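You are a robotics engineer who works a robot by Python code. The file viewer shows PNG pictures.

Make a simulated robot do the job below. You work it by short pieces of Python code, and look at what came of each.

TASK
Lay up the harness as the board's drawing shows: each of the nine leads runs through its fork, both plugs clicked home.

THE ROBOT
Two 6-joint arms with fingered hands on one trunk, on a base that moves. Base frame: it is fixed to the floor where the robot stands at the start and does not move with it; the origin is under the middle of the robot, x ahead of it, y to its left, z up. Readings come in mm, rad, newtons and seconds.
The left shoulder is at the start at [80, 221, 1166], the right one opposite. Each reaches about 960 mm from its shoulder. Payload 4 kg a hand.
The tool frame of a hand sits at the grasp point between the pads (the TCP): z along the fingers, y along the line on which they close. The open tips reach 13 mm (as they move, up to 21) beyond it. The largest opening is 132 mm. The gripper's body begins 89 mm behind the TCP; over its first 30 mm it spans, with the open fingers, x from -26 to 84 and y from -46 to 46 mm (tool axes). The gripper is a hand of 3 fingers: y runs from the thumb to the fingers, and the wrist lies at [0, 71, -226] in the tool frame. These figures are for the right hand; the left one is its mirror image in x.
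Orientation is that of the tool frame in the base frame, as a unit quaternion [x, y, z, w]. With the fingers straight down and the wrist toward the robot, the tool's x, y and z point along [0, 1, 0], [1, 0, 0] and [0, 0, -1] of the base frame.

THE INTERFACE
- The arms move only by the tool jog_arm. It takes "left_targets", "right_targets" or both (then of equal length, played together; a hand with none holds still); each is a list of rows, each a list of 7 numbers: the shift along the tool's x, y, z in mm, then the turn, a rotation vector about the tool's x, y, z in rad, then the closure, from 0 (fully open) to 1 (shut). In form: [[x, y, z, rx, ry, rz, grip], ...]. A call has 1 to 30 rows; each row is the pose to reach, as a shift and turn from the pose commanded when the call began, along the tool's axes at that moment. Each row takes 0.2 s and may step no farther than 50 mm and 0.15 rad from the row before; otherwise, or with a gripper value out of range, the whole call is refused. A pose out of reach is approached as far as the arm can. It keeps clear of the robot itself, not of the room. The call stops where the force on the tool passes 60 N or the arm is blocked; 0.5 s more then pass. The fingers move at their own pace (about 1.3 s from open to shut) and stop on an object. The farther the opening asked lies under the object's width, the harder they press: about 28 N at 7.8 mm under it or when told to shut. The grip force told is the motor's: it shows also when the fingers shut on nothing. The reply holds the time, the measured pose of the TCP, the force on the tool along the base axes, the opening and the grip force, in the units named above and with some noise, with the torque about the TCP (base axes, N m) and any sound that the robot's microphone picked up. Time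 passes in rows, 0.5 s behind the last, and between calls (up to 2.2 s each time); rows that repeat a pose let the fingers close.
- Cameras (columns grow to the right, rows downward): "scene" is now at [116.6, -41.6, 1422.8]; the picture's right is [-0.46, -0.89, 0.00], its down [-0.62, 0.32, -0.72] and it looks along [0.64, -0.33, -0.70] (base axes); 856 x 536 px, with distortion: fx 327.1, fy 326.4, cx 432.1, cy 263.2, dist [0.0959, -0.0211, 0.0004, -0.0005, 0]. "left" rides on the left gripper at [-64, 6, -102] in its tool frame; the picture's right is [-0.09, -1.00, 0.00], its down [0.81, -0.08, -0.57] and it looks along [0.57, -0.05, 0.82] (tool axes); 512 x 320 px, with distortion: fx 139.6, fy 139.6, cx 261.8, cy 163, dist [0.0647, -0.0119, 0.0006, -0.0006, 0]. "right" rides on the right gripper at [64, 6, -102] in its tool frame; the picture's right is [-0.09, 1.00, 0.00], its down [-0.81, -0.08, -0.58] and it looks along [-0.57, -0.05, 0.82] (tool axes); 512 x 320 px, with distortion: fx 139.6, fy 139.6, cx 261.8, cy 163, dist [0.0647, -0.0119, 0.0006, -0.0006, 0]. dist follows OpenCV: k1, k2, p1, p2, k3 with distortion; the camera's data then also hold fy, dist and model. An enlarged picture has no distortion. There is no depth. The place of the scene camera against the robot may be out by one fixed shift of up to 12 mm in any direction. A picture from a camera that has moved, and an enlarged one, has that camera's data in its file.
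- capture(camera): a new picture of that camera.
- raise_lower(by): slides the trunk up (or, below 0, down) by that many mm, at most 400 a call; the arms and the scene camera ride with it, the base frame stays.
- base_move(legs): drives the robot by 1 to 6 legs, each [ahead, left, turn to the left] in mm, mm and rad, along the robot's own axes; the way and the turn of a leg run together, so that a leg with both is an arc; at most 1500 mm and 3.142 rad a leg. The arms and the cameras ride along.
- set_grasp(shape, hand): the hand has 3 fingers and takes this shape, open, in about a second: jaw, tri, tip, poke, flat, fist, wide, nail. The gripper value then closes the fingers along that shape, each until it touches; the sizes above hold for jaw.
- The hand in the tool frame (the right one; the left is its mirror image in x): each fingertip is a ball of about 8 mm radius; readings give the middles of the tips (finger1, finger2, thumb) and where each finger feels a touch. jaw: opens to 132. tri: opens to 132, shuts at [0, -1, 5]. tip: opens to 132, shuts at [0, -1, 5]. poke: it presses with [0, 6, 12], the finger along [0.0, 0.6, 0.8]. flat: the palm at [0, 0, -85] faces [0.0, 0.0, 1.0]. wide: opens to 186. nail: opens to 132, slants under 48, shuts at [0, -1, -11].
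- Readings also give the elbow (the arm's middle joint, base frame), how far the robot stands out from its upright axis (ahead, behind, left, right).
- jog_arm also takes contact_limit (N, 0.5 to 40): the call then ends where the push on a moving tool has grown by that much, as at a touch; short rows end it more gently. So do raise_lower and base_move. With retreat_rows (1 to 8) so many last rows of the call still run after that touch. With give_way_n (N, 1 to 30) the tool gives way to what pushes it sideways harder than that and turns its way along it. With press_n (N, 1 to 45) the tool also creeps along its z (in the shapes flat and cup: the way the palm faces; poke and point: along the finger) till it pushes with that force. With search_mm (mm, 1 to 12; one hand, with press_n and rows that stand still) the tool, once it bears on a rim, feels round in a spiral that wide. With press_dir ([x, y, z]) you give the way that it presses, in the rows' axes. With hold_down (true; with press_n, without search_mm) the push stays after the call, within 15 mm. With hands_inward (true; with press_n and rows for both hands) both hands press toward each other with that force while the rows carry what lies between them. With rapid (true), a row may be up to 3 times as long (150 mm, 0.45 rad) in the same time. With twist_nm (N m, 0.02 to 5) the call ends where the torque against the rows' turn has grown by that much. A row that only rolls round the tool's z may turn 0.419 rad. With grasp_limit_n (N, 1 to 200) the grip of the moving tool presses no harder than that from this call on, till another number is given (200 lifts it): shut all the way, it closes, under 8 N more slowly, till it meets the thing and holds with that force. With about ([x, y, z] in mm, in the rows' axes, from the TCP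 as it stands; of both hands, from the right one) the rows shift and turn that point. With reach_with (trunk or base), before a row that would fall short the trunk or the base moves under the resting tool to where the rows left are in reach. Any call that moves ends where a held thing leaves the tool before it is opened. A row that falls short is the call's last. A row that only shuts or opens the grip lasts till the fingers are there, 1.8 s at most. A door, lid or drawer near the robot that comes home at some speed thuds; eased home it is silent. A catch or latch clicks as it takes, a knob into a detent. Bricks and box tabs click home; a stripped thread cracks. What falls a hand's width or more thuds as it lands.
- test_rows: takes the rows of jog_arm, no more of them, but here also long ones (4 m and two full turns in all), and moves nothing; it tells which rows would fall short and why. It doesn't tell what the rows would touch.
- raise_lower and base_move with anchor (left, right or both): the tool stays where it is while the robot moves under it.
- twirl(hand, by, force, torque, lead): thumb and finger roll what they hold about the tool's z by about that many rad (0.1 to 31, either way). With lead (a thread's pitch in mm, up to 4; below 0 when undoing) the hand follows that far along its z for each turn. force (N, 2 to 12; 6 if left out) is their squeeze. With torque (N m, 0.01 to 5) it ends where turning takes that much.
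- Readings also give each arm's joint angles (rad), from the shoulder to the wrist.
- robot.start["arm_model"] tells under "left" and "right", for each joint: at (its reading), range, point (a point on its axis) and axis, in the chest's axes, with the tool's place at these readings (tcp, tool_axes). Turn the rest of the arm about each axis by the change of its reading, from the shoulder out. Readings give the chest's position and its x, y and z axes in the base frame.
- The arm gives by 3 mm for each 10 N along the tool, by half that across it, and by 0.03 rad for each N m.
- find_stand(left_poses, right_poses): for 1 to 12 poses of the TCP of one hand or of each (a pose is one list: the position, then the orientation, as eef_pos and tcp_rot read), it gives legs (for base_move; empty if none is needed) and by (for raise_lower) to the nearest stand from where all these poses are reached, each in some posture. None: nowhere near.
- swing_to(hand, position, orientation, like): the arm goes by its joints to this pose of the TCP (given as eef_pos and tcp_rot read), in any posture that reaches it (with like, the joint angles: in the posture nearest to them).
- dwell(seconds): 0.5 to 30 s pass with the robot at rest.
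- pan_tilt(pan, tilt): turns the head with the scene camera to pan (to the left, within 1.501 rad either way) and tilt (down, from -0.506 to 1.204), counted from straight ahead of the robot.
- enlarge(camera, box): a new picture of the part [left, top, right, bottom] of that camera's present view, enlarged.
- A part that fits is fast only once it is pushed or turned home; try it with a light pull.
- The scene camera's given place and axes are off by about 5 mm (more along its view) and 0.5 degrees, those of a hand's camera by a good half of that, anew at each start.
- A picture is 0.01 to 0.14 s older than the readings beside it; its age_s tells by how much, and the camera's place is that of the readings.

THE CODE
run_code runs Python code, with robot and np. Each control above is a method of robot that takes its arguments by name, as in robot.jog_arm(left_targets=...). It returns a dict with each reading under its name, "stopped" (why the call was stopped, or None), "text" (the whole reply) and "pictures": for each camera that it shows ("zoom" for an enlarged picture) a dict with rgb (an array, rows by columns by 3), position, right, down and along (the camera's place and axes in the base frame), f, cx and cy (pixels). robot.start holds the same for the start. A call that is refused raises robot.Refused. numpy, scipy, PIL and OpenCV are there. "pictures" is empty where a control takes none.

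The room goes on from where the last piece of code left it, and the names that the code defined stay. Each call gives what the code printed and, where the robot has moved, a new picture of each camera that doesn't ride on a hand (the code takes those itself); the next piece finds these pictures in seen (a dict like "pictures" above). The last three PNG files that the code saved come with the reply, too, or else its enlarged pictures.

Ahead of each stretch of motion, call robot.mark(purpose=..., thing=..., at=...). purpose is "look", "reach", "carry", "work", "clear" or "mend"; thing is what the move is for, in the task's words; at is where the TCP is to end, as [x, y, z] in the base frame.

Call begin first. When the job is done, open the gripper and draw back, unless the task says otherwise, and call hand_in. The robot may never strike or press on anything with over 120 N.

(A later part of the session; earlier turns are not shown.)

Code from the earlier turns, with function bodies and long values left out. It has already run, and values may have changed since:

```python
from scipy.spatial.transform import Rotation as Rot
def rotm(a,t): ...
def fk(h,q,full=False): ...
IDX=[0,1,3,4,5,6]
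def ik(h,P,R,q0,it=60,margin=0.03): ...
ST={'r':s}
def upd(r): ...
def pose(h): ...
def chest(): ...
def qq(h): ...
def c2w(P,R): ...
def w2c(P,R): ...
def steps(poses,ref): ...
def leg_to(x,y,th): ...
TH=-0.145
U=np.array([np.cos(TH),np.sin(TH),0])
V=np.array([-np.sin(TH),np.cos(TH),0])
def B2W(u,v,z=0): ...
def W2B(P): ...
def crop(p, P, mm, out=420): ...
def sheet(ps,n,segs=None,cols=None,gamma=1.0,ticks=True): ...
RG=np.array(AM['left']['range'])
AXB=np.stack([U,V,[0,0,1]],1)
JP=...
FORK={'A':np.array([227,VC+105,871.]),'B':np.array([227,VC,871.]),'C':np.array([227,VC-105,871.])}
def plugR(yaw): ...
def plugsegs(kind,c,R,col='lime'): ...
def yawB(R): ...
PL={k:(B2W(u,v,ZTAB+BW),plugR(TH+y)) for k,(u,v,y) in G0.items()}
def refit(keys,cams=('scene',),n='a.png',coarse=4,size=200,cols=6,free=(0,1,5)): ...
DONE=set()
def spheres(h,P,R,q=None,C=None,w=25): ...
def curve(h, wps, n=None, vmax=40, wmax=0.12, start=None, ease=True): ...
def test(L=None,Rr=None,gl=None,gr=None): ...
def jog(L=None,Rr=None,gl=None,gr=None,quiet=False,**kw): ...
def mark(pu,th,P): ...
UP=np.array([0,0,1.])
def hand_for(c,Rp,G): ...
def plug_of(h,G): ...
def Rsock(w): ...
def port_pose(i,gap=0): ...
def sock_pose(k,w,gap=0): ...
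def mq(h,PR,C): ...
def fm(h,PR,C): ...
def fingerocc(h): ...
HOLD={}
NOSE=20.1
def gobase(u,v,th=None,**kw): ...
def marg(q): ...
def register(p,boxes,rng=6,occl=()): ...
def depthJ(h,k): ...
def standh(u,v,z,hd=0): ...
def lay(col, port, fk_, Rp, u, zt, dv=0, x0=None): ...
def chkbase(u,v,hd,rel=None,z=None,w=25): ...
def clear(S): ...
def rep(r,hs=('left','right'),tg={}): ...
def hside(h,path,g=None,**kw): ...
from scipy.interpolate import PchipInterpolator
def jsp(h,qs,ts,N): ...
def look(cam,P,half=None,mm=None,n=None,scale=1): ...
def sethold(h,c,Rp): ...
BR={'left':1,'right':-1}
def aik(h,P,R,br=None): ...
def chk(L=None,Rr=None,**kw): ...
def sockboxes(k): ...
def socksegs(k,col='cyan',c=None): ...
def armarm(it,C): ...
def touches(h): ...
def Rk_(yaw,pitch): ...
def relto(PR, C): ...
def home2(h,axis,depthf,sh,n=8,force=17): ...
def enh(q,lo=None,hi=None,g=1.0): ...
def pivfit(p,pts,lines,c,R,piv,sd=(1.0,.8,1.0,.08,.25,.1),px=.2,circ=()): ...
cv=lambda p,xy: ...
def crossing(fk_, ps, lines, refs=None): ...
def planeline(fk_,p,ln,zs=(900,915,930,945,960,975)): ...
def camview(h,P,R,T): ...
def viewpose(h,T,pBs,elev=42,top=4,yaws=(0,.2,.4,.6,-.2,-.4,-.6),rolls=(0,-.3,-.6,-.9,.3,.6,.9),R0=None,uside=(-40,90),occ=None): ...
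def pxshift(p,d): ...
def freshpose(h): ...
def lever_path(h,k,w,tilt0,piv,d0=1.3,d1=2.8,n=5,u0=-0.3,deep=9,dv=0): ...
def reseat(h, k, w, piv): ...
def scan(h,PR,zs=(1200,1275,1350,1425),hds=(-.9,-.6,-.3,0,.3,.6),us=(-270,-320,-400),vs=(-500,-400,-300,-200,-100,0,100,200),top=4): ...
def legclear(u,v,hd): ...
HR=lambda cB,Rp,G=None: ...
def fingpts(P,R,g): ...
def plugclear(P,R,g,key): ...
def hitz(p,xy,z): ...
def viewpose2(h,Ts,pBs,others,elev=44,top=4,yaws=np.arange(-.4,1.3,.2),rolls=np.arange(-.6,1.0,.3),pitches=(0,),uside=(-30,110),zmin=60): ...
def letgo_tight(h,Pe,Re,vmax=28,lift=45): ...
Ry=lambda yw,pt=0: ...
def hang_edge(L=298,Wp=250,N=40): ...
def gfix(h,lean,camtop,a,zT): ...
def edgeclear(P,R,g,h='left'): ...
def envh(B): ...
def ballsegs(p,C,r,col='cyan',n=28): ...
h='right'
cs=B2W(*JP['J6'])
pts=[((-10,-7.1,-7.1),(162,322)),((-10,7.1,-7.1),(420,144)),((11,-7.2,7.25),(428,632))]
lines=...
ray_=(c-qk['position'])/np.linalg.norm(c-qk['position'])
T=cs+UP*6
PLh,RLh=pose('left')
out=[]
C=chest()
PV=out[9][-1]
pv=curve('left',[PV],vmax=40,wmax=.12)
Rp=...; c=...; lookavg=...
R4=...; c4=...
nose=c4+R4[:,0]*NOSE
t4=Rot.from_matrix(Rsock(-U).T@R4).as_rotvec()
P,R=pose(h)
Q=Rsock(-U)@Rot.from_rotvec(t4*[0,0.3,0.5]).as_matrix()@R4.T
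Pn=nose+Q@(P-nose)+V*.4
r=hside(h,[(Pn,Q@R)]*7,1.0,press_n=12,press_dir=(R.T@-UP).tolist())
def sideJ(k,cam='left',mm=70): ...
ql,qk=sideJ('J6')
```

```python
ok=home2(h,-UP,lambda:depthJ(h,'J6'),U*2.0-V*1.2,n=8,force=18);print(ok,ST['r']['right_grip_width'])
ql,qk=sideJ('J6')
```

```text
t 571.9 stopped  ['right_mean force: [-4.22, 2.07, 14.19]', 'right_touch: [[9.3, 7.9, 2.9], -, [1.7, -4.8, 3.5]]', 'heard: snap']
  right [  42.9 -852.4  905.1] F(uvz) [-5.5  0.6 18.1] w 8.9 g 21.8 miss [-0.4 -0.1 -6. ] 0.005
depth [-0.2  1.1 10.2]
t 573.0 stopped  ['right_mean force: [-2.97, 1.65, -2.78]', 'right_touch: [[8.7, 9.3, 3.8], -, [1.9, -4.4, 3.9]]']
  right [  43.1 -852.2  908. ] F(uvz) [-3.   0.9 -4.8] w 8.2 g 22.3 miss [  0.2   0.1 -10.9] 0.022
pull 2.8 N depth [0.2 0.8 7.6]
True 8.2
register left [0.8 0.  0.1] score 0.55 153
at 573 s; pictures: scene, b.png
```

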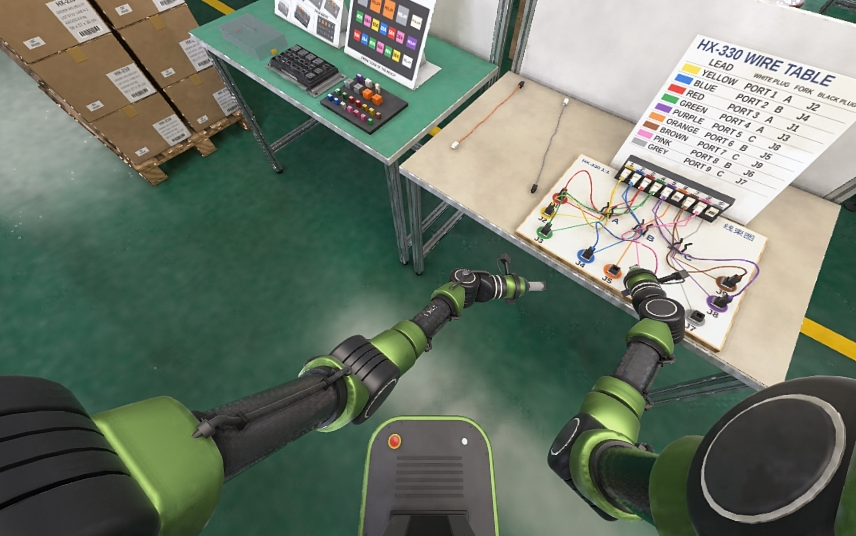

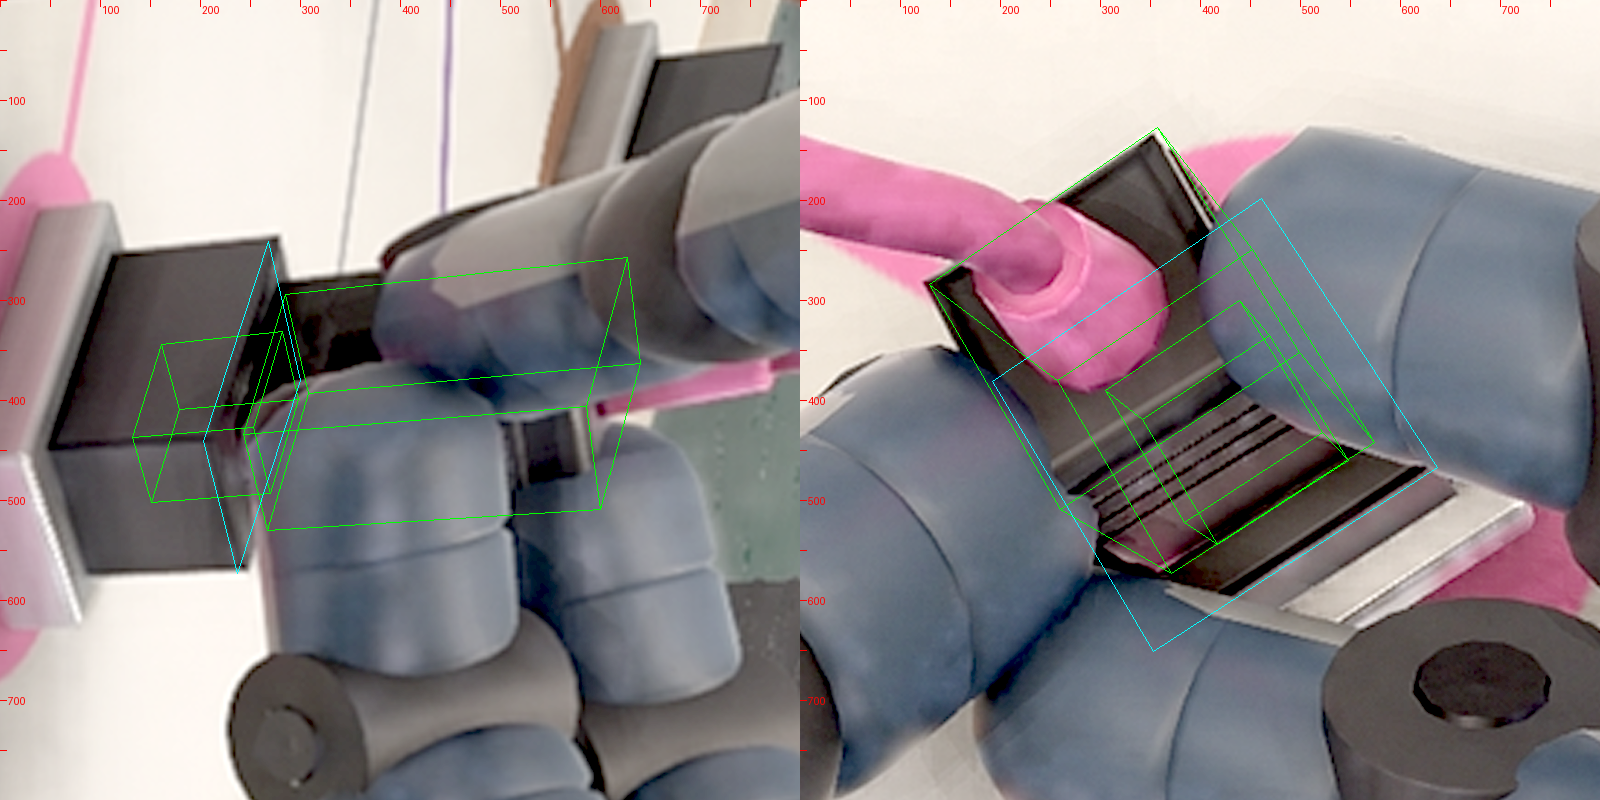

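```python
DONE.add('J6')
for k,v in list(globals().items()):
    if isinstance(v,tuple) and len(v)==3 and isinstance(v[1],np.ndarray) and v[1].shape==(3,3) and np.isscalar(v[2]):
        print(k,v[0].round(1),'z',v[1][:,2].round(2),'x',v[1][:,0].round(2),'y',v[1][:,1].round(2),v[2])
```

```text
G [-6.6  4.8  8.3] z [ 0.81 -0.09 -0.58] x [0.56 0.42 0.72] y [ 0.18 -0.91  0.39] -12.0
GK [-5.1  3.7  8.4] z [ 0.73 -0.09 -0.68] x [0.65 0.42 0.64] y [ 0.23 -0.91  0.36] -12.0
GW [-9.8  3.7  8.5] z [ 0.84 -0.02 -0.54] x [0.49 0.46 0.74] y [ 0.23 -0.89  0.39] -12.0
GWb [-4.1 -3.7  8.4] z [ 0.68  0.09 -0.73] x [-0.69  0.42 -0.59] y [0.25 0.91 0.34] 12.0
GKb [-5.7  3.7  8.5] z [ 0.84 -0.09 -0.54] x [0.52 0.42 0.74] y [ 0.16 -0.91  0.39] -12.0
GWo [-8.6  3.8  8.5] z [ 0.75 -0.03 -0.66] x [0.59 0.46 0.66] y [ 0.29 -0.88  0.37] -12.0
GKo [-6.2  3.7  8.5] z [ 0.84 -0.09 -0.54] x [0.52 0.42 0.74] y [ 0.16 -0.91  0.39] -12.0
GWp [-6.4  3.7  8.5] z [ 0.83  0.04 -0.56] x [0.48 0.49 0.73] y [ 0.3  -0.87  0.39] -12.0
GKp [-5.1  3.7  8.4] z [ 0.73 -0.09 -0.68] x [0.65 0.42 0.64] y [ 0.23 -0.91  0.36] -12.0
GK2 [-6.2 -4.9  8.1] z [ 0.77  0.09 -0.63] x [-0.61  0.42 -0.68] y [0.21 0.91 0.37] 12.0
at 573 s; pictures: none, as the robot has not moved
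```

```python
print({k:(W2B(v[0]).round(),round(yawB(v[1]),2)) for k,v in PL.items() if k[0] in('grey','orange')})
sheet([crop(look('scene',B2W(420,-280,860),mm=900),B2W(420,-280,860),760,1100)],'a.png',sum([plugsegs(k[1],*PL[k]) for k in PL if k[0] in('grey','orange')],[]))
```

```text
{('orange', 'k'): (array([ 645., -110.,  860.]), np.float64(0.01)), ('orange', 'w'): (array([ 197., -111.,  860.]), np.float64(-3.14)), ('grey', 'w'): (array([ 656., -309.,  860.]), np.float64(0.3)), ('grey', 'k'): (array([ 198., -445.,  860.]), np.float64(-2.89))}
at 573 s; pictures: a.png
```

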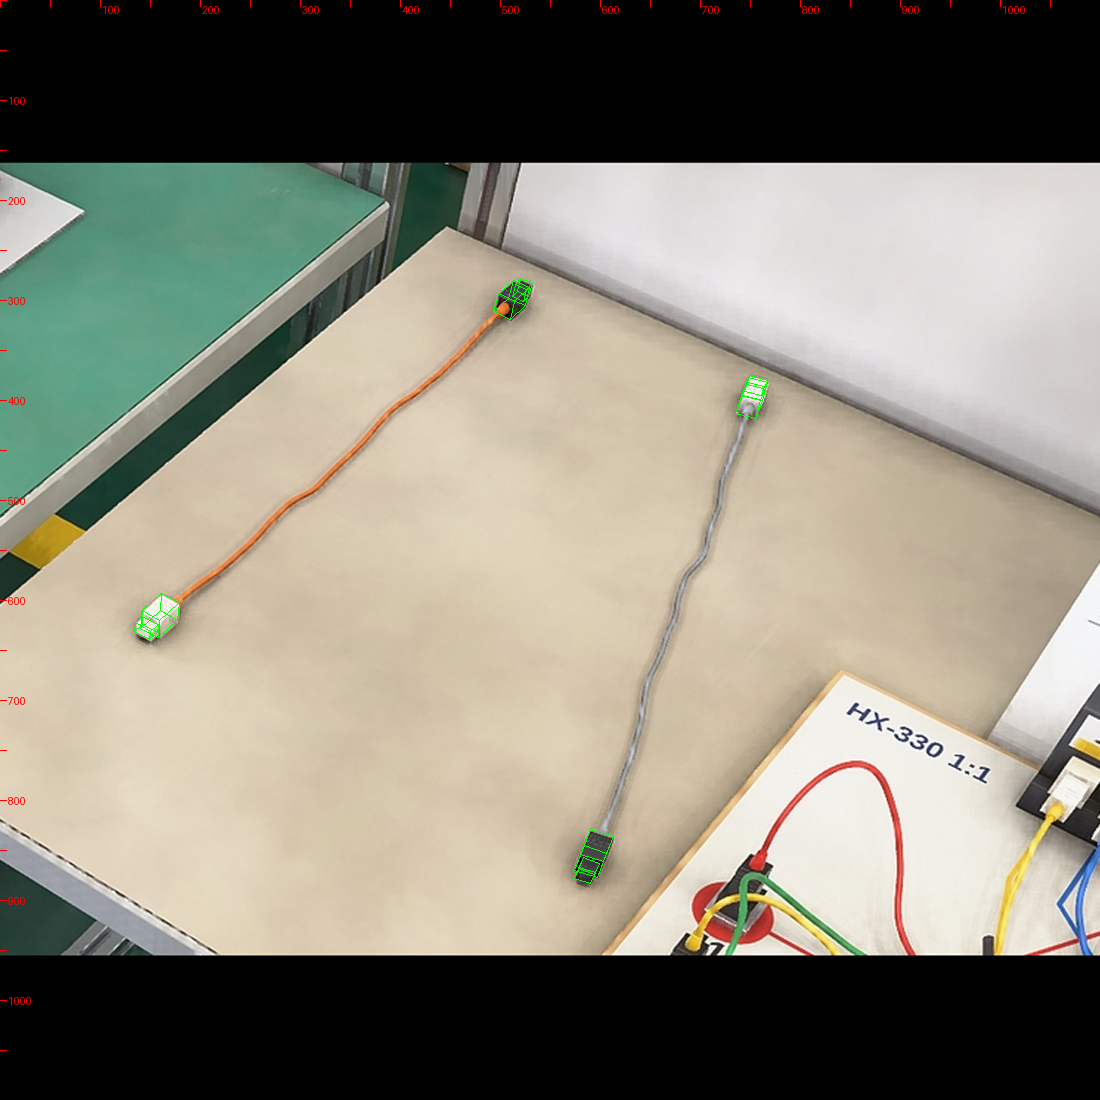

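```python
GWl=gfix('left',.9,True,-7.0,2.3);GKr=gfix('right',.82,False,-5.5,2.0);GKrT=gfix('right',.82,True,-5.5,2.0)
BRsave=dict(BR);BR['left']=-1
import itertools
def srch(it,zs,hds,us,vs,top=6,m0=.3,d0=60):
    out=[]
    for z,hd,u,v in itertools.product(zs,hds,us,vs):
        if legclear(u,v,hd)<25: continue
        C=standh(u,v,z,hd);m=[]
        for h_,PR in it:
            m.append(marg(mq(h_,PR,C)))
            if m[-1]<.05: break
        if m[-1]<.05: continue
        d=armarm(it[:2],C) if len(it)>1 and it[0][0]!=it[1][0] else 999
        out.append((round(min(min(m)/m0,d/d0),2),u,v,z,round(hd,2),[round(float(a),2) for a in m],round(d)))
    out.sort(key=lambda a:-a[0]);print(len(out))
    for o in out[:top]: print(o)
    return out
for G_,nm in((GKr,'camrear'),(GKrT,'camtop')):
  for brr in(-1,1):
    BR['right']=brr;print(nm,brr)
    it=[('left',hand_for(*PL[('grey','w')],GWl)),('right',hand_for(*PL[('grey','k')],G_))]
    o=srch(it,(1300,1400,1500),(-.9,-.6,-.3,0,.3),(-220,-280,-350),range(-500,150,75),top=4)
BR.update(BRsave)
```

```text
[[-6.7, -13.4, 2.7], [-7.3, 12.8, 1.9], [1.1, -9.8, 15.8]]
[[-5.1, -13.4, 2.4], [-5.9, 12.8, 1.6], [3.7, -9.8, 14.8]]
[[-5.1, 13.4, 2.5], [-5.9, -12.8, 1.5], [3.6, 9.7, 14.7]]
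camrear -1
5
(np.float64(0.71), -220, -425, 1400, -0.3, [0.63, 0.21], 50)
(0.35, -220, -425, 1300, -0.6, [0.77, 0.15], 21)
(np.float64(0.35), -280, -425, 1300, -0.3, [0.58, 0.11], 49)
(0.29, -220, -500, 1300, -0.3, [0.88, 0.09], 18)
camrear 1
5
(np.float64(0.71), -220, -425, 1400, -0.3, [0.63, 0.21], 50)
(0.35, -220, -425, 1300, -0.6, [0.77, 0.15], 21)
(np.float64(0.35), -280, -425, 1300, -0.3, [0.58, 0.11], 49)
(0.29, -220, -500, 1300, -0.3, [0.88, 0.09], 18)
camtop -1
3
(0.32, -220, -200, 1400, -0.6, [0.55, 0.22], 19)
(-0.34, -220, -425, 1400, -0.3, [0.63, 0.11], -20)
(-0.4, -280, -425, 1300, -0.3, [0.58, 0.05], -24)
camtop 1
3
(0.32, -220, -200, 1400, -0.6, [0.55, 0.22], 19)
(-0.34, -220, -425, 1400, -0.3, [0.63, 0.11], -20)
(-0.4, -280, -425, 1300, -0.3, [0.58, 0.05], -24)
at 573 s; pictures: none, as the robot has not moved
```

```python
print(RG.round(2).tolist(),IDX)
BR['left']=-1;BR['right']=-1
for ln in(.82,.72):
    G_=gfix('right',ln,False,-5.5,2.0)
    it=[('left',hand_for(*PL[('grey','w')],GWl)),('right',hand_for(*PL[('grey','k')],G_))]
    o=srch(it,(1350,1400,1450),(-.45,-.3,-.15,0),(-190,-220,-250),range(-550,-320,40),top=5)
    C=standh(*o[0][1:5]);print([fm(h_,PR,C) for h_,PR in it],[clear(spheres(h_,*PR,mq(h_,PR,C),C)).round().tolist() for h_,PR in it])
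BR['left']=1
it=[('right',hand_for(*PL[('grey','w')],gfix('right',.9,True,-7,2.3))),('left',hand_for(*PL[('grey','k')],gfix('left',.82,True,-5.5,2.0)))]
o=srch(it,(1350,1400,1450),(.3,.45,.6,.75,.9,1.05),(-190,-220,-250),range(-700,-380,40),top=5)
C=standh(*o[0][1:5]);print([fm(h_,PR,C) for h_,PR in it],[clear(spheres(h_,*PR,mq(h_,PR,C),C)).round().tolist() for h_,PR in it])
BR.update(BRsave)
```

```text
[[-1.87, 1.87], [-1.15, 2.16], [0.0, 0.0], [0.03, 2.57], [-2.86, 2.86], [-2.01, 2.01], [-3.0, 3.0]] [0, 1, 3, 4, 5, 6]
[[-5.1, -13.4, 2.4], [-5.9, 12.8, 1.6], [3.7, -9.8, 14.8]]
63
(0.84, -190, -430, 1450, -0.3, [0.54, 0.32], 50)
(0.81, -190, -470, 1450, -0.15, [0.39, 0.31], 49)
(np.float64(0.79), -190, -390, 1450, -0.3, [0.5, 0.24], 55)
(0.78, -190, -430, 1400, -0.45, [0.74, 0.24], 47)
(np.float64(0.78), -190, -430, 1450, -0.15, [0.33, 0.23], 53)
['0.54 [0.2, 0.5, 0.9, 0.4, -0.7, 1.1]', '0.32 [-0.7, 0.7, 0.6, 0.6, -1.7, 2.3]'] [[-1.0, -20.0, 24.0, -4.0, 44.0, 25.0, 46.0, 87.0, 115.0, 90.0, 83.0, 207.0, 186.0, 173.0, 142.0, 399.0, 305.0], [-2.0, -20.0, 25.0, -1.0, 49.0, 31.0, 54.0, 97.0, 127.0, 11.0, 37.0, 182.0, 168.0, 198.0, 160.0, 1284.0, 349.0]]
[[-5.1, -13.4, 2.4], [-5.9, 12.8, 1.6], [4.9, -9.8, 13.8]]
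91
(np.float64(1.02), -190, -390, 1450, -0.45, [0.58, 0.31], 65)
(1.01, -220, -430, 1450, -0.3, [0.36, 0.33], 60)
(0.99, -190, -430, 1450, -0.3, [0.54, 0.3], 60)
(np.float64(0.96), -250, -430, 1400, -0.3, [0.4, 0.29], 58)
(np.float64(0.95), -220, -390, 1450, -0.3, [0.28, 0.29], 68)
['0.58 [0.3, 0.4, 1.0, 0.4, -0.7, 1.2]', '0.31 [-0.8, 0.6, 0.7, 0.6, -1.7, 2.2]'] [[-1.0, -20.0, 24.0, -4.0, 44.0, 25.0, 46.0, 87.0, 115.0, 90.0, 83.0, 190.0, 174.0, 165.0, 139.0, 392.0, 293.0], [-3.0, -20.0, 27.0, 2.0, 55.0, 39.0, 63.0, 109.0, 141.0, 23.0, 47.0, 241.0, 218.0, 147.0, 170.0, 1281.0, 346.0]]
[[-6.6, 13.4, 2.8], [-7.4, -12.8, 1.8], [1.0, 9.7, 15.7]]
[[-5.1, -13.4, 2.4], [-5.9, 12.8, 1.6], [3.7, -9.8, 14.8]]
0
Traceback (most recent call last):
  File "code375", line 11, in <module>
    C=standh(*o[0][1:5]);print([fm(h_,PR,C) for h_,PR in it],[clear(spheres(h_,*PR,mq(h_,PR,C),C)).round().tolist() for h_,PR in it])
              ~^^^
IndexError: list index out of range
at 573 s; pictures: none, as the robot has not moved
```

```python
GKr=gfix('right',.75,False,-5.5,2.0);BR['left']=-1
Lw=[hand_for(*port_pose(9,gap=g_),GWl) for g_ in(25,0)]
for yaw,pitch,uA in((0,.5,-20),(0,.8,-10),(0.3,.6,-20)):
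    Rk=Rk_(yaw,pitch);A1=lay('grey',9,'C',Rk,uA,945);A2=lay('grey',9,'C',Rk,uA-20,885)
    print(yaw,pitch,W2B(A1[0]).round(),A1[1:3],W2B(A2[0]).round(),A2[1:3])
    it=[('left',Lw[1]),('right',hand_for(A1[0],Rk,GKr)),('left',Lw[0]),('right',hand_for(A2[0],Rk,GKr)),('right',hand_for(*sock_pose('J7',-U,0),GKr))]
    o=srch(it,(1400,1500),(-.9,-.6,-.3,0),(-300,-400,-500),range(-1000,-450,90),top=4)
BR.update(BRsave)
```

```text
[[-5.1, -13.4, 2.4], [-5.9, 12.8, 1.6], [4.5, -9.8, 14.1]]
0 0.5 [ -20. -833. 1116.] ((-0.1, 945.1, 14.0), 295) [ -40. -822. 1018.] ((0.0, 885.0, 16.0), 24)
34
(0.34, -400, -1000, 1400, -0.6, [0.49, 0.11, 0.42, 0.15, 0.37], 20)
(0.09, -400, -910, 1400, -0.9, [0.41, 0.09, 0.34, 0.26, 0.49], 5)
(0.08, -500, -910, 1400, -0.9, [0.67, 0.31, 0.61, 0.45, 0.46], 5)
(-0.05, -500, -1000, 1400, -0.6, [0.76, 0.28, 0.69, 0.31, 0.34], -3)
0 0.8 [ -10. -833. 1107.] ((-0.1, 945.0, 15.0), 205) [ -30. -821. 1010.] ((0.1, 885.0, 16.0), -27)
61
(0.44, -300, -730, 1500, -0.6, [0.49, 0.17, 0.44, 0.36, 0.42], 26)
(np.float64(0.32), -400, -550, 1500, -0.9, [0.4, 0.1, 0.45, 0.29, 0.69], 35)
(0.31, -400, -640, 1500, -0.6, [0.39, 0.13, 0.44, 0.36, 0.34], 19)
(0.23, -300, -730, 1500, -0.9, [0.32, 0.17, 0.27, 0.43, 0.7], 14)
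0.3 0.6 [ -20. -852. 1110.] ((-0.0, 945.1, 14.0), 286) [ -40. -854. 1013.] ((-0.0, 885.0, 16.0), 11)
31
(0.22, -400, -1000, 1400, -0.6, [0.49, 0.11, 0.42, 0.27, 0.37], 13)
(0.01, -500, -910, 1400, -0.9, [0.67, 0.2, 0.61, 0.32, 0.46], 0)
(-0.13, -500, -640, 1500, -0.9, [0.27, 0.06, 0.44, 0.22, 0.48], -8)
(-0.16, -500, -820, 1400, -0.9, [0.71, 0.07, 0.65, 0.19, 0.6], -10)
at 573 s; pictures: none, as the robot has not moved
```

```python
BR['left']=-1
def pairs(it,C,n=3):
    S=[spheres(h_,*PR,mq(h_,PR,C),C) for h_,PR in it[:2]];d=[(round(np.linalg.norm(a[0]-b[0])-a[1]-b[1]),i,j) for i,a in enumerate(S[0]) for j,b in enumerate(S[1])];return sorted(d)[:n]
print(JP,FORK)
for yaw,pitch,uA,dv in((0,1.1,-10,0),(0.4,.9,0,-12),(-.4,.9,0,-12),(0.4,.9,10,-25),(.8,.9,10,-25)):
    Rk=Rk_(yaw,pitch);A1=lay('grey',9,'C',Rk,uA,945,dv)
    print(yaw,pitch,W2B(A1[0]).round(),A1[1:3])
    it=[('left',Lw[1]),('right',hand_for(A1[0],Rk,GKr)),('left',Lw[0]),('right',hand_for(*sock_pose('J7',-U,0),GKr))]
    o=srch(it,(1400,1500),(-.9,-.7,-.5,-.3),(-250,-330,-410,-490),range(-1000,-450,90),top=3)
    if o: C=standh(*o[0][1:5]);print('  ',pairs(it,C),[fm(h_,PR,C) for h_,PR in it])
BR.update(BRsave)
```

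```text
{'J1': array([ 201.8, -534.3,  889.5]), 'J2': array([ 127.1, -534.3,  889.5]), 'J3': array([  52.2, -564. ,  889.5]), 'J4': array([  52.2, -698.9,  889.5]), 'J5': array([  52.2, -778.6,  889.5]), 'J6': array([  52.2, -858.4,  889.5]), 'J7': array([  52.4, -993.2,  889.5]), 'J8': array([  127.3, -1023. ,   889.5]), 'J9': array([  202. , -1023. ,   889.5])} {'A': array([ 227. , -673.6,  871. ]), 'B': array([ 227. , -778.6,  871. ]), 'C': array([ 227. , -883.6,  871. ])}
0 1.1 [ -10. -829. 1088.] ((0.1, 944.9, 15.0), 200)
121
(np.float64(0.99), -330, -550, 1500, -0.9, [0.51, 0.3, 0.54, 0.52], 62)
(np.float64(0.9), -330, -550, 1500, -0.7, [0.41, 0.27, 0.45, 0.4], 68)
(0.68, -410, -550, 1500, -0.9, [0.38, 0.37, 0.43, 0.7], 41)
   [(62, 12, 3), (76, 12, 5), (79, 13, 3)] ['0.51 [0.0, 0.4, 1.1, -0.1, -0.7, 1.8]', '0.30 [-0.6, 0.0, 2.2, 0.7, -1.7, 1.8]', '0.54 [-0.0, 0.3, 1.1, -0.1, -0.7, 1.9]', '0.52 [-0.2, 0.1, 1.3, 1.2, -1.3, 0.7]']
0.4 0.9 [   0. -900. 1114.] ((-12.0, 945.0, 7.0), 129)
62
(np.float64(0.47), -410, -820, 1500, -0.5, [0.62, 0.14, 0.62, 0.4], 29)
(np.float64(0.46), -490, -730, 1500, -0.7, [0.42, 0.14, 0.51, 0.62], 33)
(np.float64(0.41), -410, -820, 1500, -0.3, [0.53, 0.12, 0.57, 0.37], 31)
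   [(29, 12, 3), (44, 12, 1), (52, 13, 1)] ['0.62 [0.1, 0.3, 1.2, 0.4, -0.8, 1.1]', '0.14 [-0.7, 0.2, 2.0, 0.6, -1.9, 2.1]', '0.62 [0.0, 0.2, 1.2, 0.4, -0.8, 1.2]', '0.40 [-0.6, -0.2, 1.6, 1.1, -0.6, 1.1]']
-0.4 0.9 [  -0. -845. 1111.] ((-12.1, 945.1, 7.0), 146)
81
(np.float64(0.85), -330, -550, 1500, -0.9, [0.51, 0.25, 0.54, 0.52], 62)
(0.85, -330, -640, 1500, -0.7, [0.54, 0.29, 0.56, 0.28], 51)
(0.82, -330, -640, 1500, -0.9, [0.54, 0.31, 0.49, 0.49], 49)
   [(62, 13, 3), (67, 12, 3), (72, 13, 1)] ['0.51 [0.0, 0.4, 1.1, -0.1, -0.7, 1.8]', '0.25 [-0.6, 0.2, 2.1, 0.5, -1.8, 2.3]', '0.54 [-0.0, 0.3, 1.1, -0.1, -0.7, 1.9]', '0.52 [-0.2, 0.1, 1.3, 1.2, -1.3, 0.7]']
0.4 0.9 [  10. -946. 1120.] ((-25.0, 945.0, -2.0), 92)
46
(0.63, -490, -820, 1500, -0.9, [0.69, 0.23, 0.63, 0.45], 38)
(np.float64(0.62), -490, -820, 1500, -0.7, [0.61, 0.19, 0.64, 0.43], 49)
(np.float64(0.58), -410, -910, 1500, -0.5, [0.6, 0.19, 0.53, 0.17], 42)
   [(38, 12, 3), (52, 12, 1), (55, 13, 1)] ['0.69 [0.7, 0.3, 1.1, 0.5, -0.8, 0.9]', '0.23 [-0.9, 0.6, 1.4, 0.7, -1.8, 1.8]', '0.63 [0.6, 0.2, 1.2, 0.5, -0.9, 0.9]', '0.45 [-0.9, 0.3, 1.1, 1.2, -0.6, 0.9]']
0.8 0.9 [  10. -968. 1114.] ((-25.0, 945.3, -2.0), 136)
16
(np.float64(0.36), -490, -910, 1500, -0.9, [0.66, 0.11, 0.59, 0.27], 23)
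(np.float64(0.36), -250, -1000, 1500, -0.3, [0.23, 0.11, 0.17, 0.34], 53)
(np.float64(0.28), -410, -1000, 1500, -0.3, [0.67, 0.08, 0.6, 0.1], 34)
   [(23, 12, 3), (35, 12, 1), (53, 12, 5)] ['0.66 [0.8, 0.3, 1.2, 0.6, -1.0, 0.7]', '0.11 [-1.0, 0.7, 1.2, 0.7, -1.9, 1.5]', '0.59 [0.8, 0.2, 1.3, 0.6, -1.0, 0.8]', '0.27 [-1.1, 0.3, 1.0, 1.2, -0.4, 1.0]']
at 573 s; pictures: none, as the robot has not moved
```

```python
BR['left']=-1
itp=[('left',hand_for(*PL[('grey','w')],GWl)),('right',hand_for(*PL[('grey','k')],GKr))]
o=srch(itp,(1440,1470,1500),(-.55,-.45,-.35,-.25),(-205,-225),range(-470,-340,25),top=8)
Rk=Rk_(-.2,1.0);A1=lay('grey',9,'C',Rk,-5,945,-3);A2=lay('grey',9,'C',Rk,-25,885)
itb=[('left',Lw[1]),('right',hand_for(A1[0],Rk,GKr)),('left',Lw[0]),('right',hand_for(A2[0],Rk,GKr)),('right',hand_for(*sock_pose('J7',-U,0),GKr))]
o=srch(itb,(1440,1470,1500),(-.95,-.85,-.75,-.65),(-300,-340,-380),range(-660,-500,35),top=8)
BR.update(BRsave);print(chest()[0],ST['r']['trunk travel left (down, up)'],ST['r']['stands out'])
```

```text
34
(np.float64(1.09), -205, -370, 1470, -0.35, [0.35, 0.33], 66)
(np.float64(0.98), -205, -370, 1440, -0.45, [0.56, 0.29], 63)
(0.98, -205, -420, 1440, -0.35, [0.56, 0.32], 59)
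(0.97, -225, -445, 1440, -0.25, [0.29, 0.32], 58)
(np.float64(0.94), -225, -370, 1440, -0.35, [0.38, 0.28], 65)
(0.94, -205, -445, 1440, -0.25, [0.48, 0.3], 56)
(np.float64(0.92), -205, -345, 1470, -0.35, [0.28, 0.29], 69)
(np.float64(0.88), -205, -395, 1440, -0.35, [0.54, 0.26], 62)
174
(np.float64(0.93), -300, -555, 1500, -0.95, [0.56, 0.28, 0.58, 0.48, 0.48], 63)
(np.float64(0.93), -300, -555, 1500, -0.85, [0.53, 0.28, 0.56, 0.42, 0.42], 65)
(0.92, -340, -520, 1500, -0.95, [0.48, 0.28, 0.51, 0.56, 0.64], 55)
(np.float64(0.91), -340, -520, 1500, -0.85, [0.42, 0.27, 0.46, 0.55, 0.57], 58)
(0.9, -300, -590, 1500, -0.95, [0.56, 0.32, 0.52, 0.47, 0.42], 54)
(np.float64(0.89), -300, -590, 1500, -0.85, [0.56, 0.27, 0.58, 0.41, 0.35], 57)
(np.float64(0.88), -340, -520, 1500, -0.75, [0.32, 0.26, 0.4, 0.48, 0.51], 58)
(0.87, -300, -625, 1470, -0.95, [0.48, 0.27, 0.43, 0.4, 0.46], 52)
[-380.6 -531.  1500.1] [-753.0, 87.0] [557.0, 290.0, 319.0, 604.0]
at 573 s; pictures: none, as the robot has not moved
```

```python
SP=(-205,-370,1470,-.35);Cp=standh(*SP);Cp0=standh(-205,-370,1500,-.35)
Lh=hand_for(*PL[('grey','w')],GWl);Rh_=hand_for(*PL[('grey','k')],GKr);fw=Cp[1][:,0]
Lt=(Lh[0]+UP*170-U*60,Lh[1]);Rt=(Rh_[0]+UP*190,Rh_[1])
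qL=aik('left',Cp0[1].T@(Lt[0]-Cp0[0]),Cp0[1].T@Lt[1],-1);qR=aik('right',Cp0[1].T@(Rt[0]-Cp0[0]),Cp0[1].T@Rt[1],-1)
print(qL,qR,qq('left'),qq('right'));LT=relto(Lt,Cp0);RT=relto(Rt,Cp0);print(W2B(LT[0]),W2B(RT[0]))
for N in(20,24,30):
    pl,Ql=jsp('left',[qL],[1.],N);print(N,steps(pl,pose('left')))
print([W2B(p[0]).round().tolist() for p in pl[::3]])
P,R=pose('right');S1=(P-R[:,2]*26+UP*4,R);S2=(P-U*90+UP*110+V*10,R)
q1=mq('right',S1,chest());q2=mq('right',S2,chest())
pr,Qr=jsp('right',[q1,q2,qR],[.1,.33,1.],22);print(steps(pr,pose('right')),[W2B(p[0]).round().tolist() for p in pr[::2]])
rel={'left':(Cp0[1].T@(Lt[0]-Cp0[0]),Cp0[1].T@Lt[1]),'right':(Cp0[1].T@(Rt[0]-Cp0[0]),Cp0[1].T@Rt[1])}
BR['left']=-1;chkbase(SP[0],SP[1],SP[3],rel);BR['left']=1
T=B2W(SP[0],SP[1]);print(leg_to(T[0],T[1],TH+SP[3]),legclear(SP[0],SP[1],SP[3]))
```

```text
[ 0.08  0.32  0.    1.5   0.21 -1.08  1.43] [-0.63  0.55  0.    1.25  0.66 -2.12  2.49] [-0.68  0.38  0.    0.8  -1.41  0.77 -2.35] [ 0.74 -0.    0.    1.47  0.97 -0.61  1.2 ]
[-352.61  -20.51 1040.59] [-447.24 -418.24 1060.53]
20 (np.float64(54.21489180090728), 0.2954919037712595)
24 (np.float64(45.17714586602703), 0.24625875796148247)
30 (np.float64(36.20196158192974), 0.19701477069030038)
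[[-140.0, -603.0, 886.0], [-121.0, -552.0, 915.0], [-101.0, -500.0, 959.0], [-86.0, -436.0, 1012.0], [-82.0, -354.0, 1066.0], [-98.0, -257.0, 1109.0], [-138.0, -160.0, 1130.0], [-195.0, -78.0, 1124.0], [-259.0, -26.0, 1098.0], [-319.0, -11.0, 1062.0]]
(np.float64(66.28188930272417), 0.24459980475395537) [[36.0, -849.0, 917.0], [16.0, -846.0, 944.0], [-15.0, -848.0, 994.0], [-45.0, -843.0, 1019.0], [-62.0, -818.0, 1003.0], [-79.0, -768.0, 990.0], [-105.0, -702.0, 980.0], [-147.0, -625.0, 973.0], [-209.0, -549.0, 973.0], [-292.0, -483.0, 987.0], [-392.0, -434.0, 1027.0]]
base way {'left': (150, 8, 0.71, [591.0, -316.0, 1039.0]), 'right': (170, 17, -0.11, [202.0, -439.0, 1058.0])}
[589.7917735825473, 283.68912608461034, -1.037] 195
at 573 s; pictures: none, as the robot has not moved
```

```python
ck,Rk0=PL[('grey','k')];Rt=hand_for(ck+UP*185-U*10,Rk0@rotm([0,1,0],.5),GKr)
qR=aik('right',Cp0[1].T@(Rt[0]-Cp0[0]),Cp0[1].T@Rt[1],-1);print(qR,marg(qR))
def jchk(pl,Ql,pr,Qr,C=None):
    C=C or chest();n=max(len(pl),len(pr));aa=[];cl=[];cr=[]
    for i in range(n):
        a=spheres('left',*pl[min(i,len(pl)-1)],Ql[min(i,len(pl)-1)],C);b=spheres('right',*pr[min(i,len(pr)-1)],Qr[min(i,len(pr)-1)],C)
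        aa.append(min(np.linalg.norm(x[0]-y[0])-x[1]-y[1] for x in a for y in b));cl.append(clear(a).min());cr.append(clear(b).min())
    print('arm-arm %.0f@%d left clear %.0f@%d right clear %.0f@%d'%(min(aa),np.argmin(aa),min(cl),np.argmin(cl),min(cr),np.argmin(cr)))
def jsp2(h,qs,q0=None,vmax=42,wmax=.135,N=None):
    # joint spline, resampled so that the rows are even in the tool's motion
    q0=ik(h,*w2c(*pose(h)),qq(h),margin=0)[0] if q0 is None else q0;Qs=np.array([q0]+qs);t=np.r_[0,np.cumsum(np.abs(np.diff(Qs,axis=0)).max(1)**.8)];f=PchipInterpolator(t/t[-1],Qs)
    s=np.linspace(0,1,201);F=[fk(h,q) for q in f(s)];c=np.r_[0,np.cumsum([max(np.linalg.norm(a[0]-b[0])/vmax,Rot.from_matrix(a[1].T@b[1]).magnitude()/wmax,np.abs(f(x)-f(y)).max()/.2) for a,b,x,y in zip(F,F[1:],s,s[1:])])]
    N=N or int(np.ceil(c[-1]))+2;e=np.linspace(0,1,N+1)[1:];w=np.ones(N);w[0]=w[-1]=.4;w[1]=w[-2]=.75;e=np.cumsum(w)/w.sum()
    Q=f(np.interp(e*c[-1],c,s));return [c2w(*fk(h,q)) for q in Q],Q
pl,Ql=jsp2('left',[qL]);print(len(pl),steps(pl,pose('left')),Ql[:,5].round(2))
P,R=pose('right');P0=P-UP*1.0+U*-1.2;q0=mq('right',(P0,R),chest())
pr,Qr=jsp2('right',[q1,q2,qR],q0=q0,vmax=34,wmax=.11);print(len(pr),steps(pr,(P0,R)),[W2B(p[0]).round().tolist() for p in pr[::2]])
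pr=[(P0,R)]*2+pr;Qr=np.vstack([q0,q0,Qr]);jchk(pl,Ql,pr,Qr)
rel['right']=(Cp0[1].T@(Rt[0]-Cp0[0]),Cp0[1].T@Rt[1]);BR['left']=-1;chkbase(SP[0],SP[1],SP[3],rel);BR['left']=1
gr_=[.88,.84]+[.835]*(len(pr)-2);gl_=list(np.linspace(.62,.835,len(pl)))
test(pl[:30],(pr+[pr[-1]]*30)[:30],gl_[:30],(gr_+[.835]*30)[:30])
```

```text
[-0.64  0.26  0.    1.82  0.58 -1.93  2.35] 0.07242121918704192
45 (np.float64(24.35835334161357), 0.1322943992252697) [ 0.76  0.72  0.68  0.64  0.59  0.55  0.51  0.46  0.42  0.38  0.34  0.3   0.25  0.21  0.17  0.13  0.09  0.04  0.   -0.04 -0.08 -0.12 -0.16 -0.2  -0.25 -0.29
 -0.33 -0.37 -0.41 -0.45 -0.5  -0.54 -0.58 -0.62 -0.67 -0.71 -0.75 -0.8  -0.84 -0.89 -0.93 -0.98 -1.02 -1.06 -1.08]
25 (np.float64(33.39163189237246), 0.10663897029553218) [[34.0, -849.0, 917.0], [3.0, -846.0, 967.0], [-38.0, -845.0, 1019.0], [-68.0, -804.0, 997.0], [-93.0, -743.0, 986.0], [-122.0, -683.0, 981.0], [-158.0, -627.0, 981.0], [-200.0, -576.0, 985.0], [-249.0, -530.0, 993.0], [-302.0, -492.0, 1005.0], [-359.0, -462.0, 1022.0], [-419.0, -440.0, 1043.0], [-453.0, -431.0, 1057.0]]
arm-arm -32@26 left clear 854@0 right clear 22@0
base way {'left': (150, 8, 0.71, [591.0, -316.0, 1039.0]), 'right': (169, 17, 0.07, [187.0, -440.0, 1054.0])}
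test: left hand would fall short: row 26 (row 26: the arm can't take that pose from this posture; short by 23.0 mm and 5.882 rad; another posture of the arm reaches the last pose; with reach_with the robot looks for a place from which the rows are in reach)
right hand would fall short: row 25 (row 25: the arm would meet the other arm; short by 18.0 mm and 0.052 rad; another posture of the arm reaches the last pose; with reach_with the robot looks for a place from which the rows are in reach)
at 573 s; pictures: scene
```

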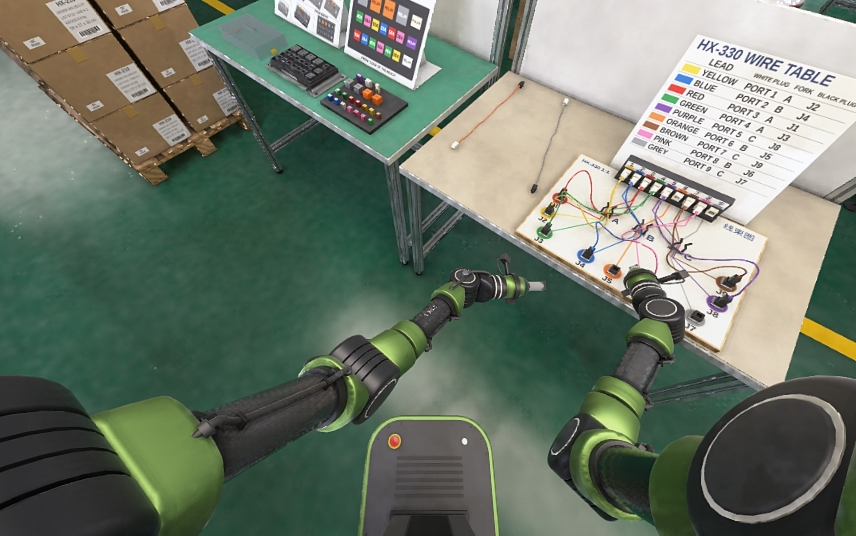

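```python
Rt=hand_for(ck+UP*180+U*25,Rk0@rotm([0,1,0],.7),GKr)
qR=aik('right',Cp0[1].T@(Rt[0]-Cp0[0]),Cp0[1].T@Rt[1],-1);print(qR,marg(qR))
pr,Qr=jsp2('right',[q1,q2,qR],q0=q0,vmax=24,wmax=.11,N=43);pr=[(P0,R)]*2+pr;Qr=np.vstack([q0,q0,Qr]);jchk(pl,Ql,pr,Qr);print([W2B(p[0]).round().tolist() for p in pr[::3]])
rel['right']=(Cp0[1].T@(Rt[0]-Cp0[0]),Cp0[1].T@Rt[1]);BR['left']=-1;chkbase(SP[0],SP[1],SP[3],rel);BR['left']=1
gr_=[.88,.84]+[.835]*(len(pr)-2);gl_=list(np.linspace(.62,.835,len(pl)))
test(pl[:30],pr[:30],gl_[:30],gr_[:30])
```

```text
[-0.62  0.22  0.    1.87  0.55 -1.78  2.22] 0.2285488543431391
arm-arm 72@44 left clear 854@0 right clear 22@0
[[42.0, -852.0, 907.0], [29.0, -847.0, 924.0], [-0.0, -846.0, 972.0], [-34.0, -845.0, 1016.0], [-65.0, -811.0, 999.0], [-84.0, -759.0, 989.0], [-105.0, -707.0, 985.0], [-130.0, -657.0, 984.0], [-159.0, -609.0, 985.0], [-193.0, -564.0, 990.0], [-231.0, -524.0, 996.0], [-273.0, -488.0, 1005.0], [-319.0, -456.0, 1016.0], [-366.0, -430.0, 1029.0], [-416.0, -409.0, 1045.0]]
base way {'left': (150, 8, 0.71, [591.0, -316.0, 1039.0]), 'right': (166, 16, 0.23, [221.0, -441.0, 1049.0])}
test: left hand would fall short: row 26 (row 26: the arm can't take that pose from this posture; short by 23.0 mm and 5.882 rad; another posture of the arm reaches the last pose; with reach_with the robot looks for a place from which the rows are in reach)
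at 573 s; pictures: scene
```

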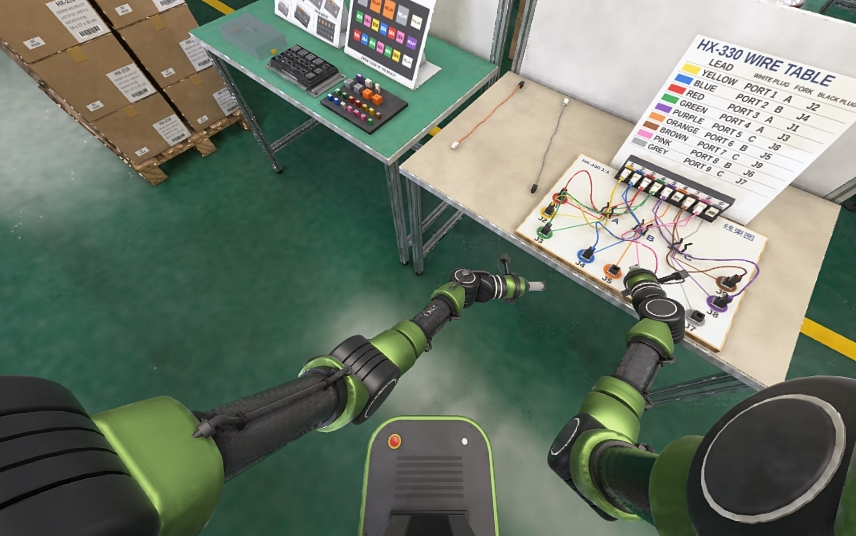

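```python
print([round(Rot.from_matrix(pose('left')[1].T@p[1]).magnitude(),2) for p in pl[20:28]],Rot.from_matrix(pl[23][1].T@pl[-1][1]).magnitude())
test(pl[:24],pr[:24],gl_[:24],gr_[:24])
```

```text
[2.59, 2.71, 2.83, 2.96, 3.07, 3.09, 2.97, 2.86] 2.662529105262981
test: every row is in reach
at 573 s; pictures: scene
```

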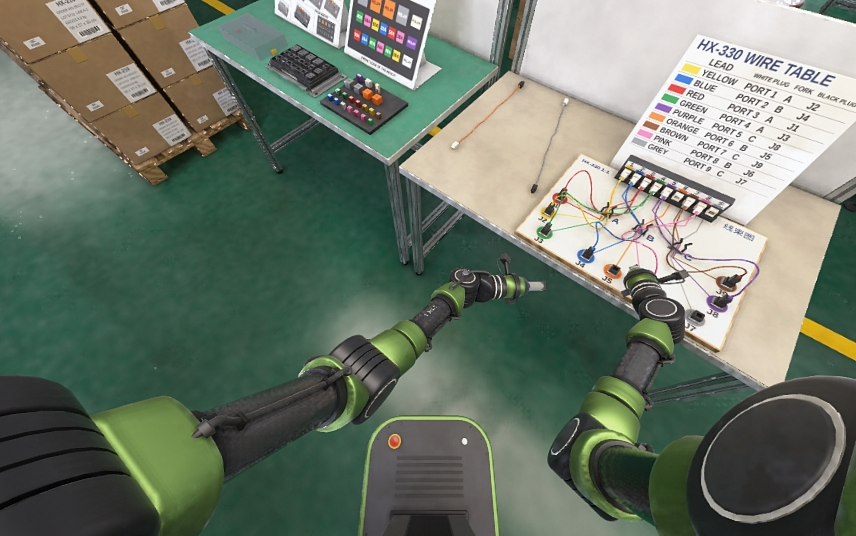

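```python
mark('clear','pink lead; hands toward the grey lead',pr[-1][0]);HOLD.pop('right',None)
r=jog(pl[:24],pr[:24],gl_[:24],gr_[:24]);print(qq('left'),Ql[23])
if not r['stopped'] and qq('left')[5]<0:
    r=jog(pl[24:],pr[24:],gl_[24:],gr_[24:]);BR['left']=-1;print(qq('left'),qq('right'))
sheet([crop(look('scene',B2W(150,-820,900),mm=460),B2W(150,-820,900),380,1000)],'c.png')
```

```text
t 578.5 stopped  []
  left [ -98.2 -260.6 1109.5] F(uvz) [-0.1 -0.5 -0.3] w 36.5 g 0.0 miss [-1.1  1.6  2. ] 0.006
  right [-149.8 -625.3  985.2] F(uvz) [-0.4  0.5  0.3] w 20.6 g 0.1 miss [-0.8 -0.8  0.8] 0.013
[-0.27  0.34  0.    1.18 -0.52 -0.21 -0.39] [-0.27  0.35  0.    1.16 -0.54 -0.2  -0.36]
t 584.0 stopped  []
  left [-352.   -20.8 1043. ] F(uvz) [-0.6 -0.8 -0.9] w 21.4 g 0.0 miss [ 0.6 -0.5  2.3] 0.006
  right [-435.6 -403.4 1050.4] F(uvz) [-0.3  0.6 -0.2] w 20.6 g 0.1 miss [ 0.1 -0.6 -1. ] 0.006
[ 0.08  0.31  0.    1.52  0.2  -1.08  1.45] [-0.62  0.21  0.    1.88  0.55 -1.79  2.22]
at 584 s; pictures: scene, c.png
```

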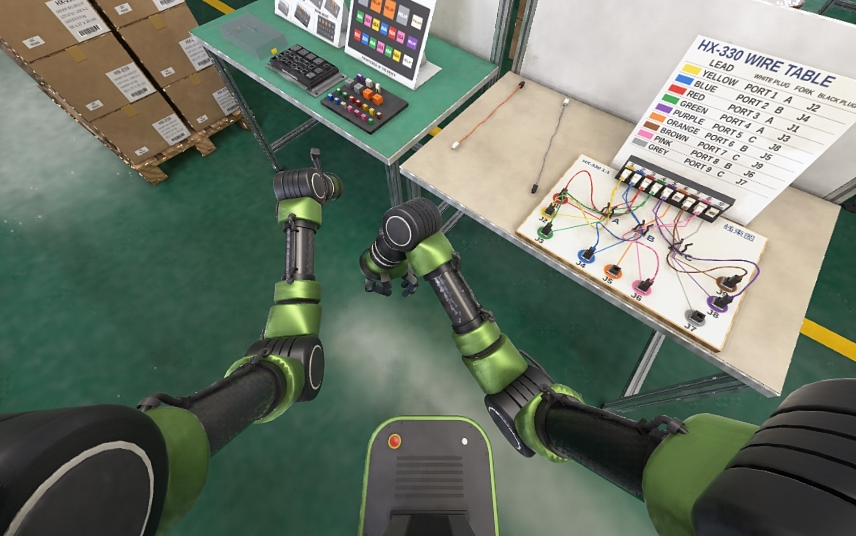

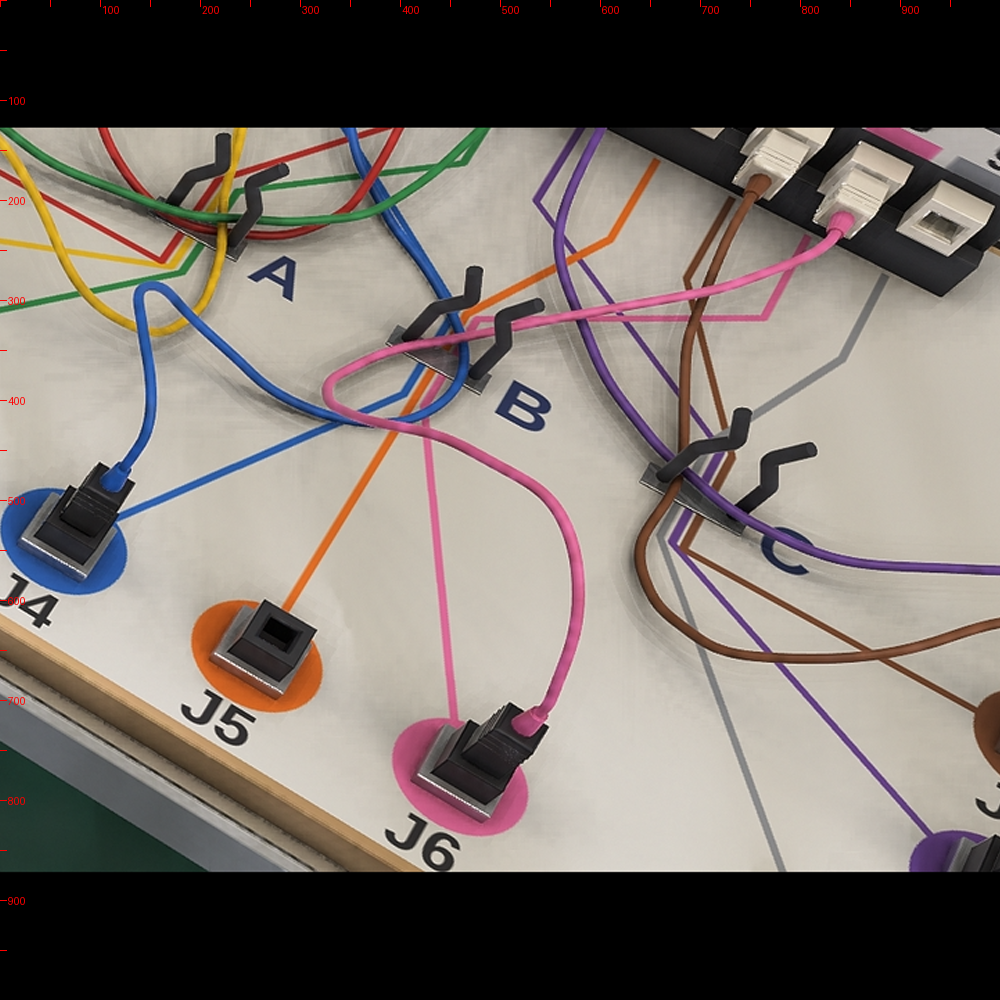

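```python
ARCH1={k:look('scene',B2W(*p),mm=330) for k,p in dict(B=(140,-770,920),C=(150,-950,920),A=(160,-580,920)).items()}
if chkbase(SP[0],SP[1],SP[3]):
    mark('reach','grey lead',Lt[0]);r=gobase(SP[0],SP[1],TH+SP[3])
    if not r['stopped']:
        r=upd(robot.raise_lower(by=float(1470-chest()[0][2])));rep(r)
        refit([('grey','w'),('grey','k')],size=400)
```

```text
base way {'left': (153, 8, 0.71, [591.0, -319.0, 1042.0]), 'right': (165, 16, 0.22, [220.0, -444.0, 1048.0])}
t 588.1 stopped  ['cut short: leg 1']
  left [ 585.3 -315.8 1044.6] F(uvz) [-0.5 -0.4 -0.5] w 21.4 g 0.1
  right [ 216.9 -440.8 1050.9] F(uvz) [-0.3  0.8  0.3] w 20.6 g 0.0
base [-209.96 -366.4 ] -0.353
t 589.1 stopped  []
  left [ 587.8 -315.9 1014.6] F(uvz) [-0.4 -0.9  0.7] w 21.4 g 0.0
  right [ 217.6 -441.  1023.3] F(uvz) [ 0.  -0.3  0. ] w 20.6 g 0.0
('grey', 'w') [ 651.2  -306.95  860.3 ] 0.121 moved [-5.1  2.   0. ] err 0.17
('grey', 'k') [ 201.27 -443.32  860.3 ] -2.928 moved [2.8 1.7 0. ] err 0.16
at 589 s; pictures: scene, a.png
```

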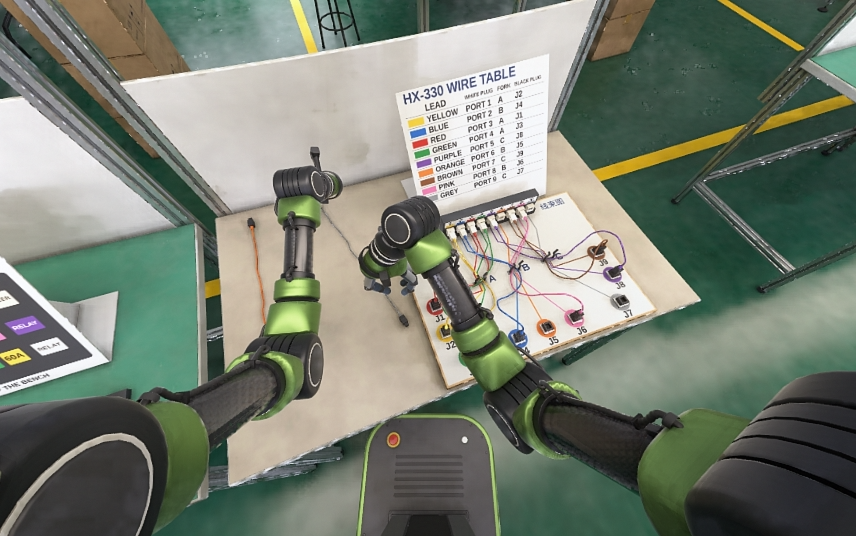

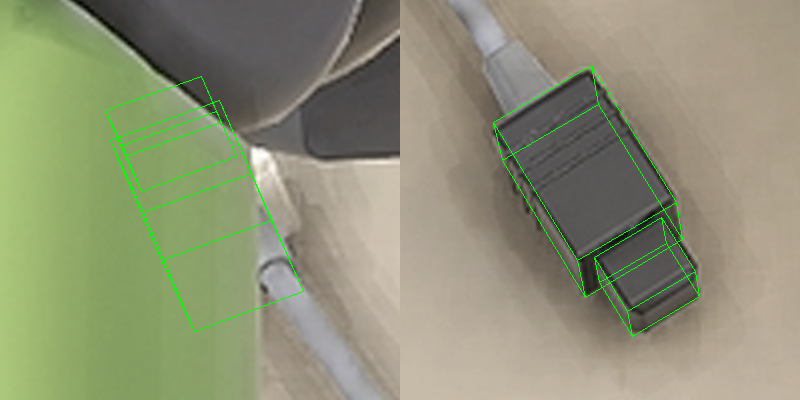

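```python
print(ST['r'].get('cut short'))
PL[('grey','w')]=(B2W(656.3,-309,860.3),plugR(TH+.3))
refit([('grey','w')],cams=('left',),size=500,n='a.png');refit([('grey','k')],cams=('right','scene'),size=500,n='b.png')
```

```text
leg 1
('grey', 'w') [ 657.   -307.75  860.3 ] 0.323 moved [0.7 1.3 0. ] err 0.14
('grey', 'k') [ 200.06 -442.55  860.3 ] -2.912 moved [-1.2  0.8  0. ] err 0.18
at 589 s; pictures: a.png, b.png
```

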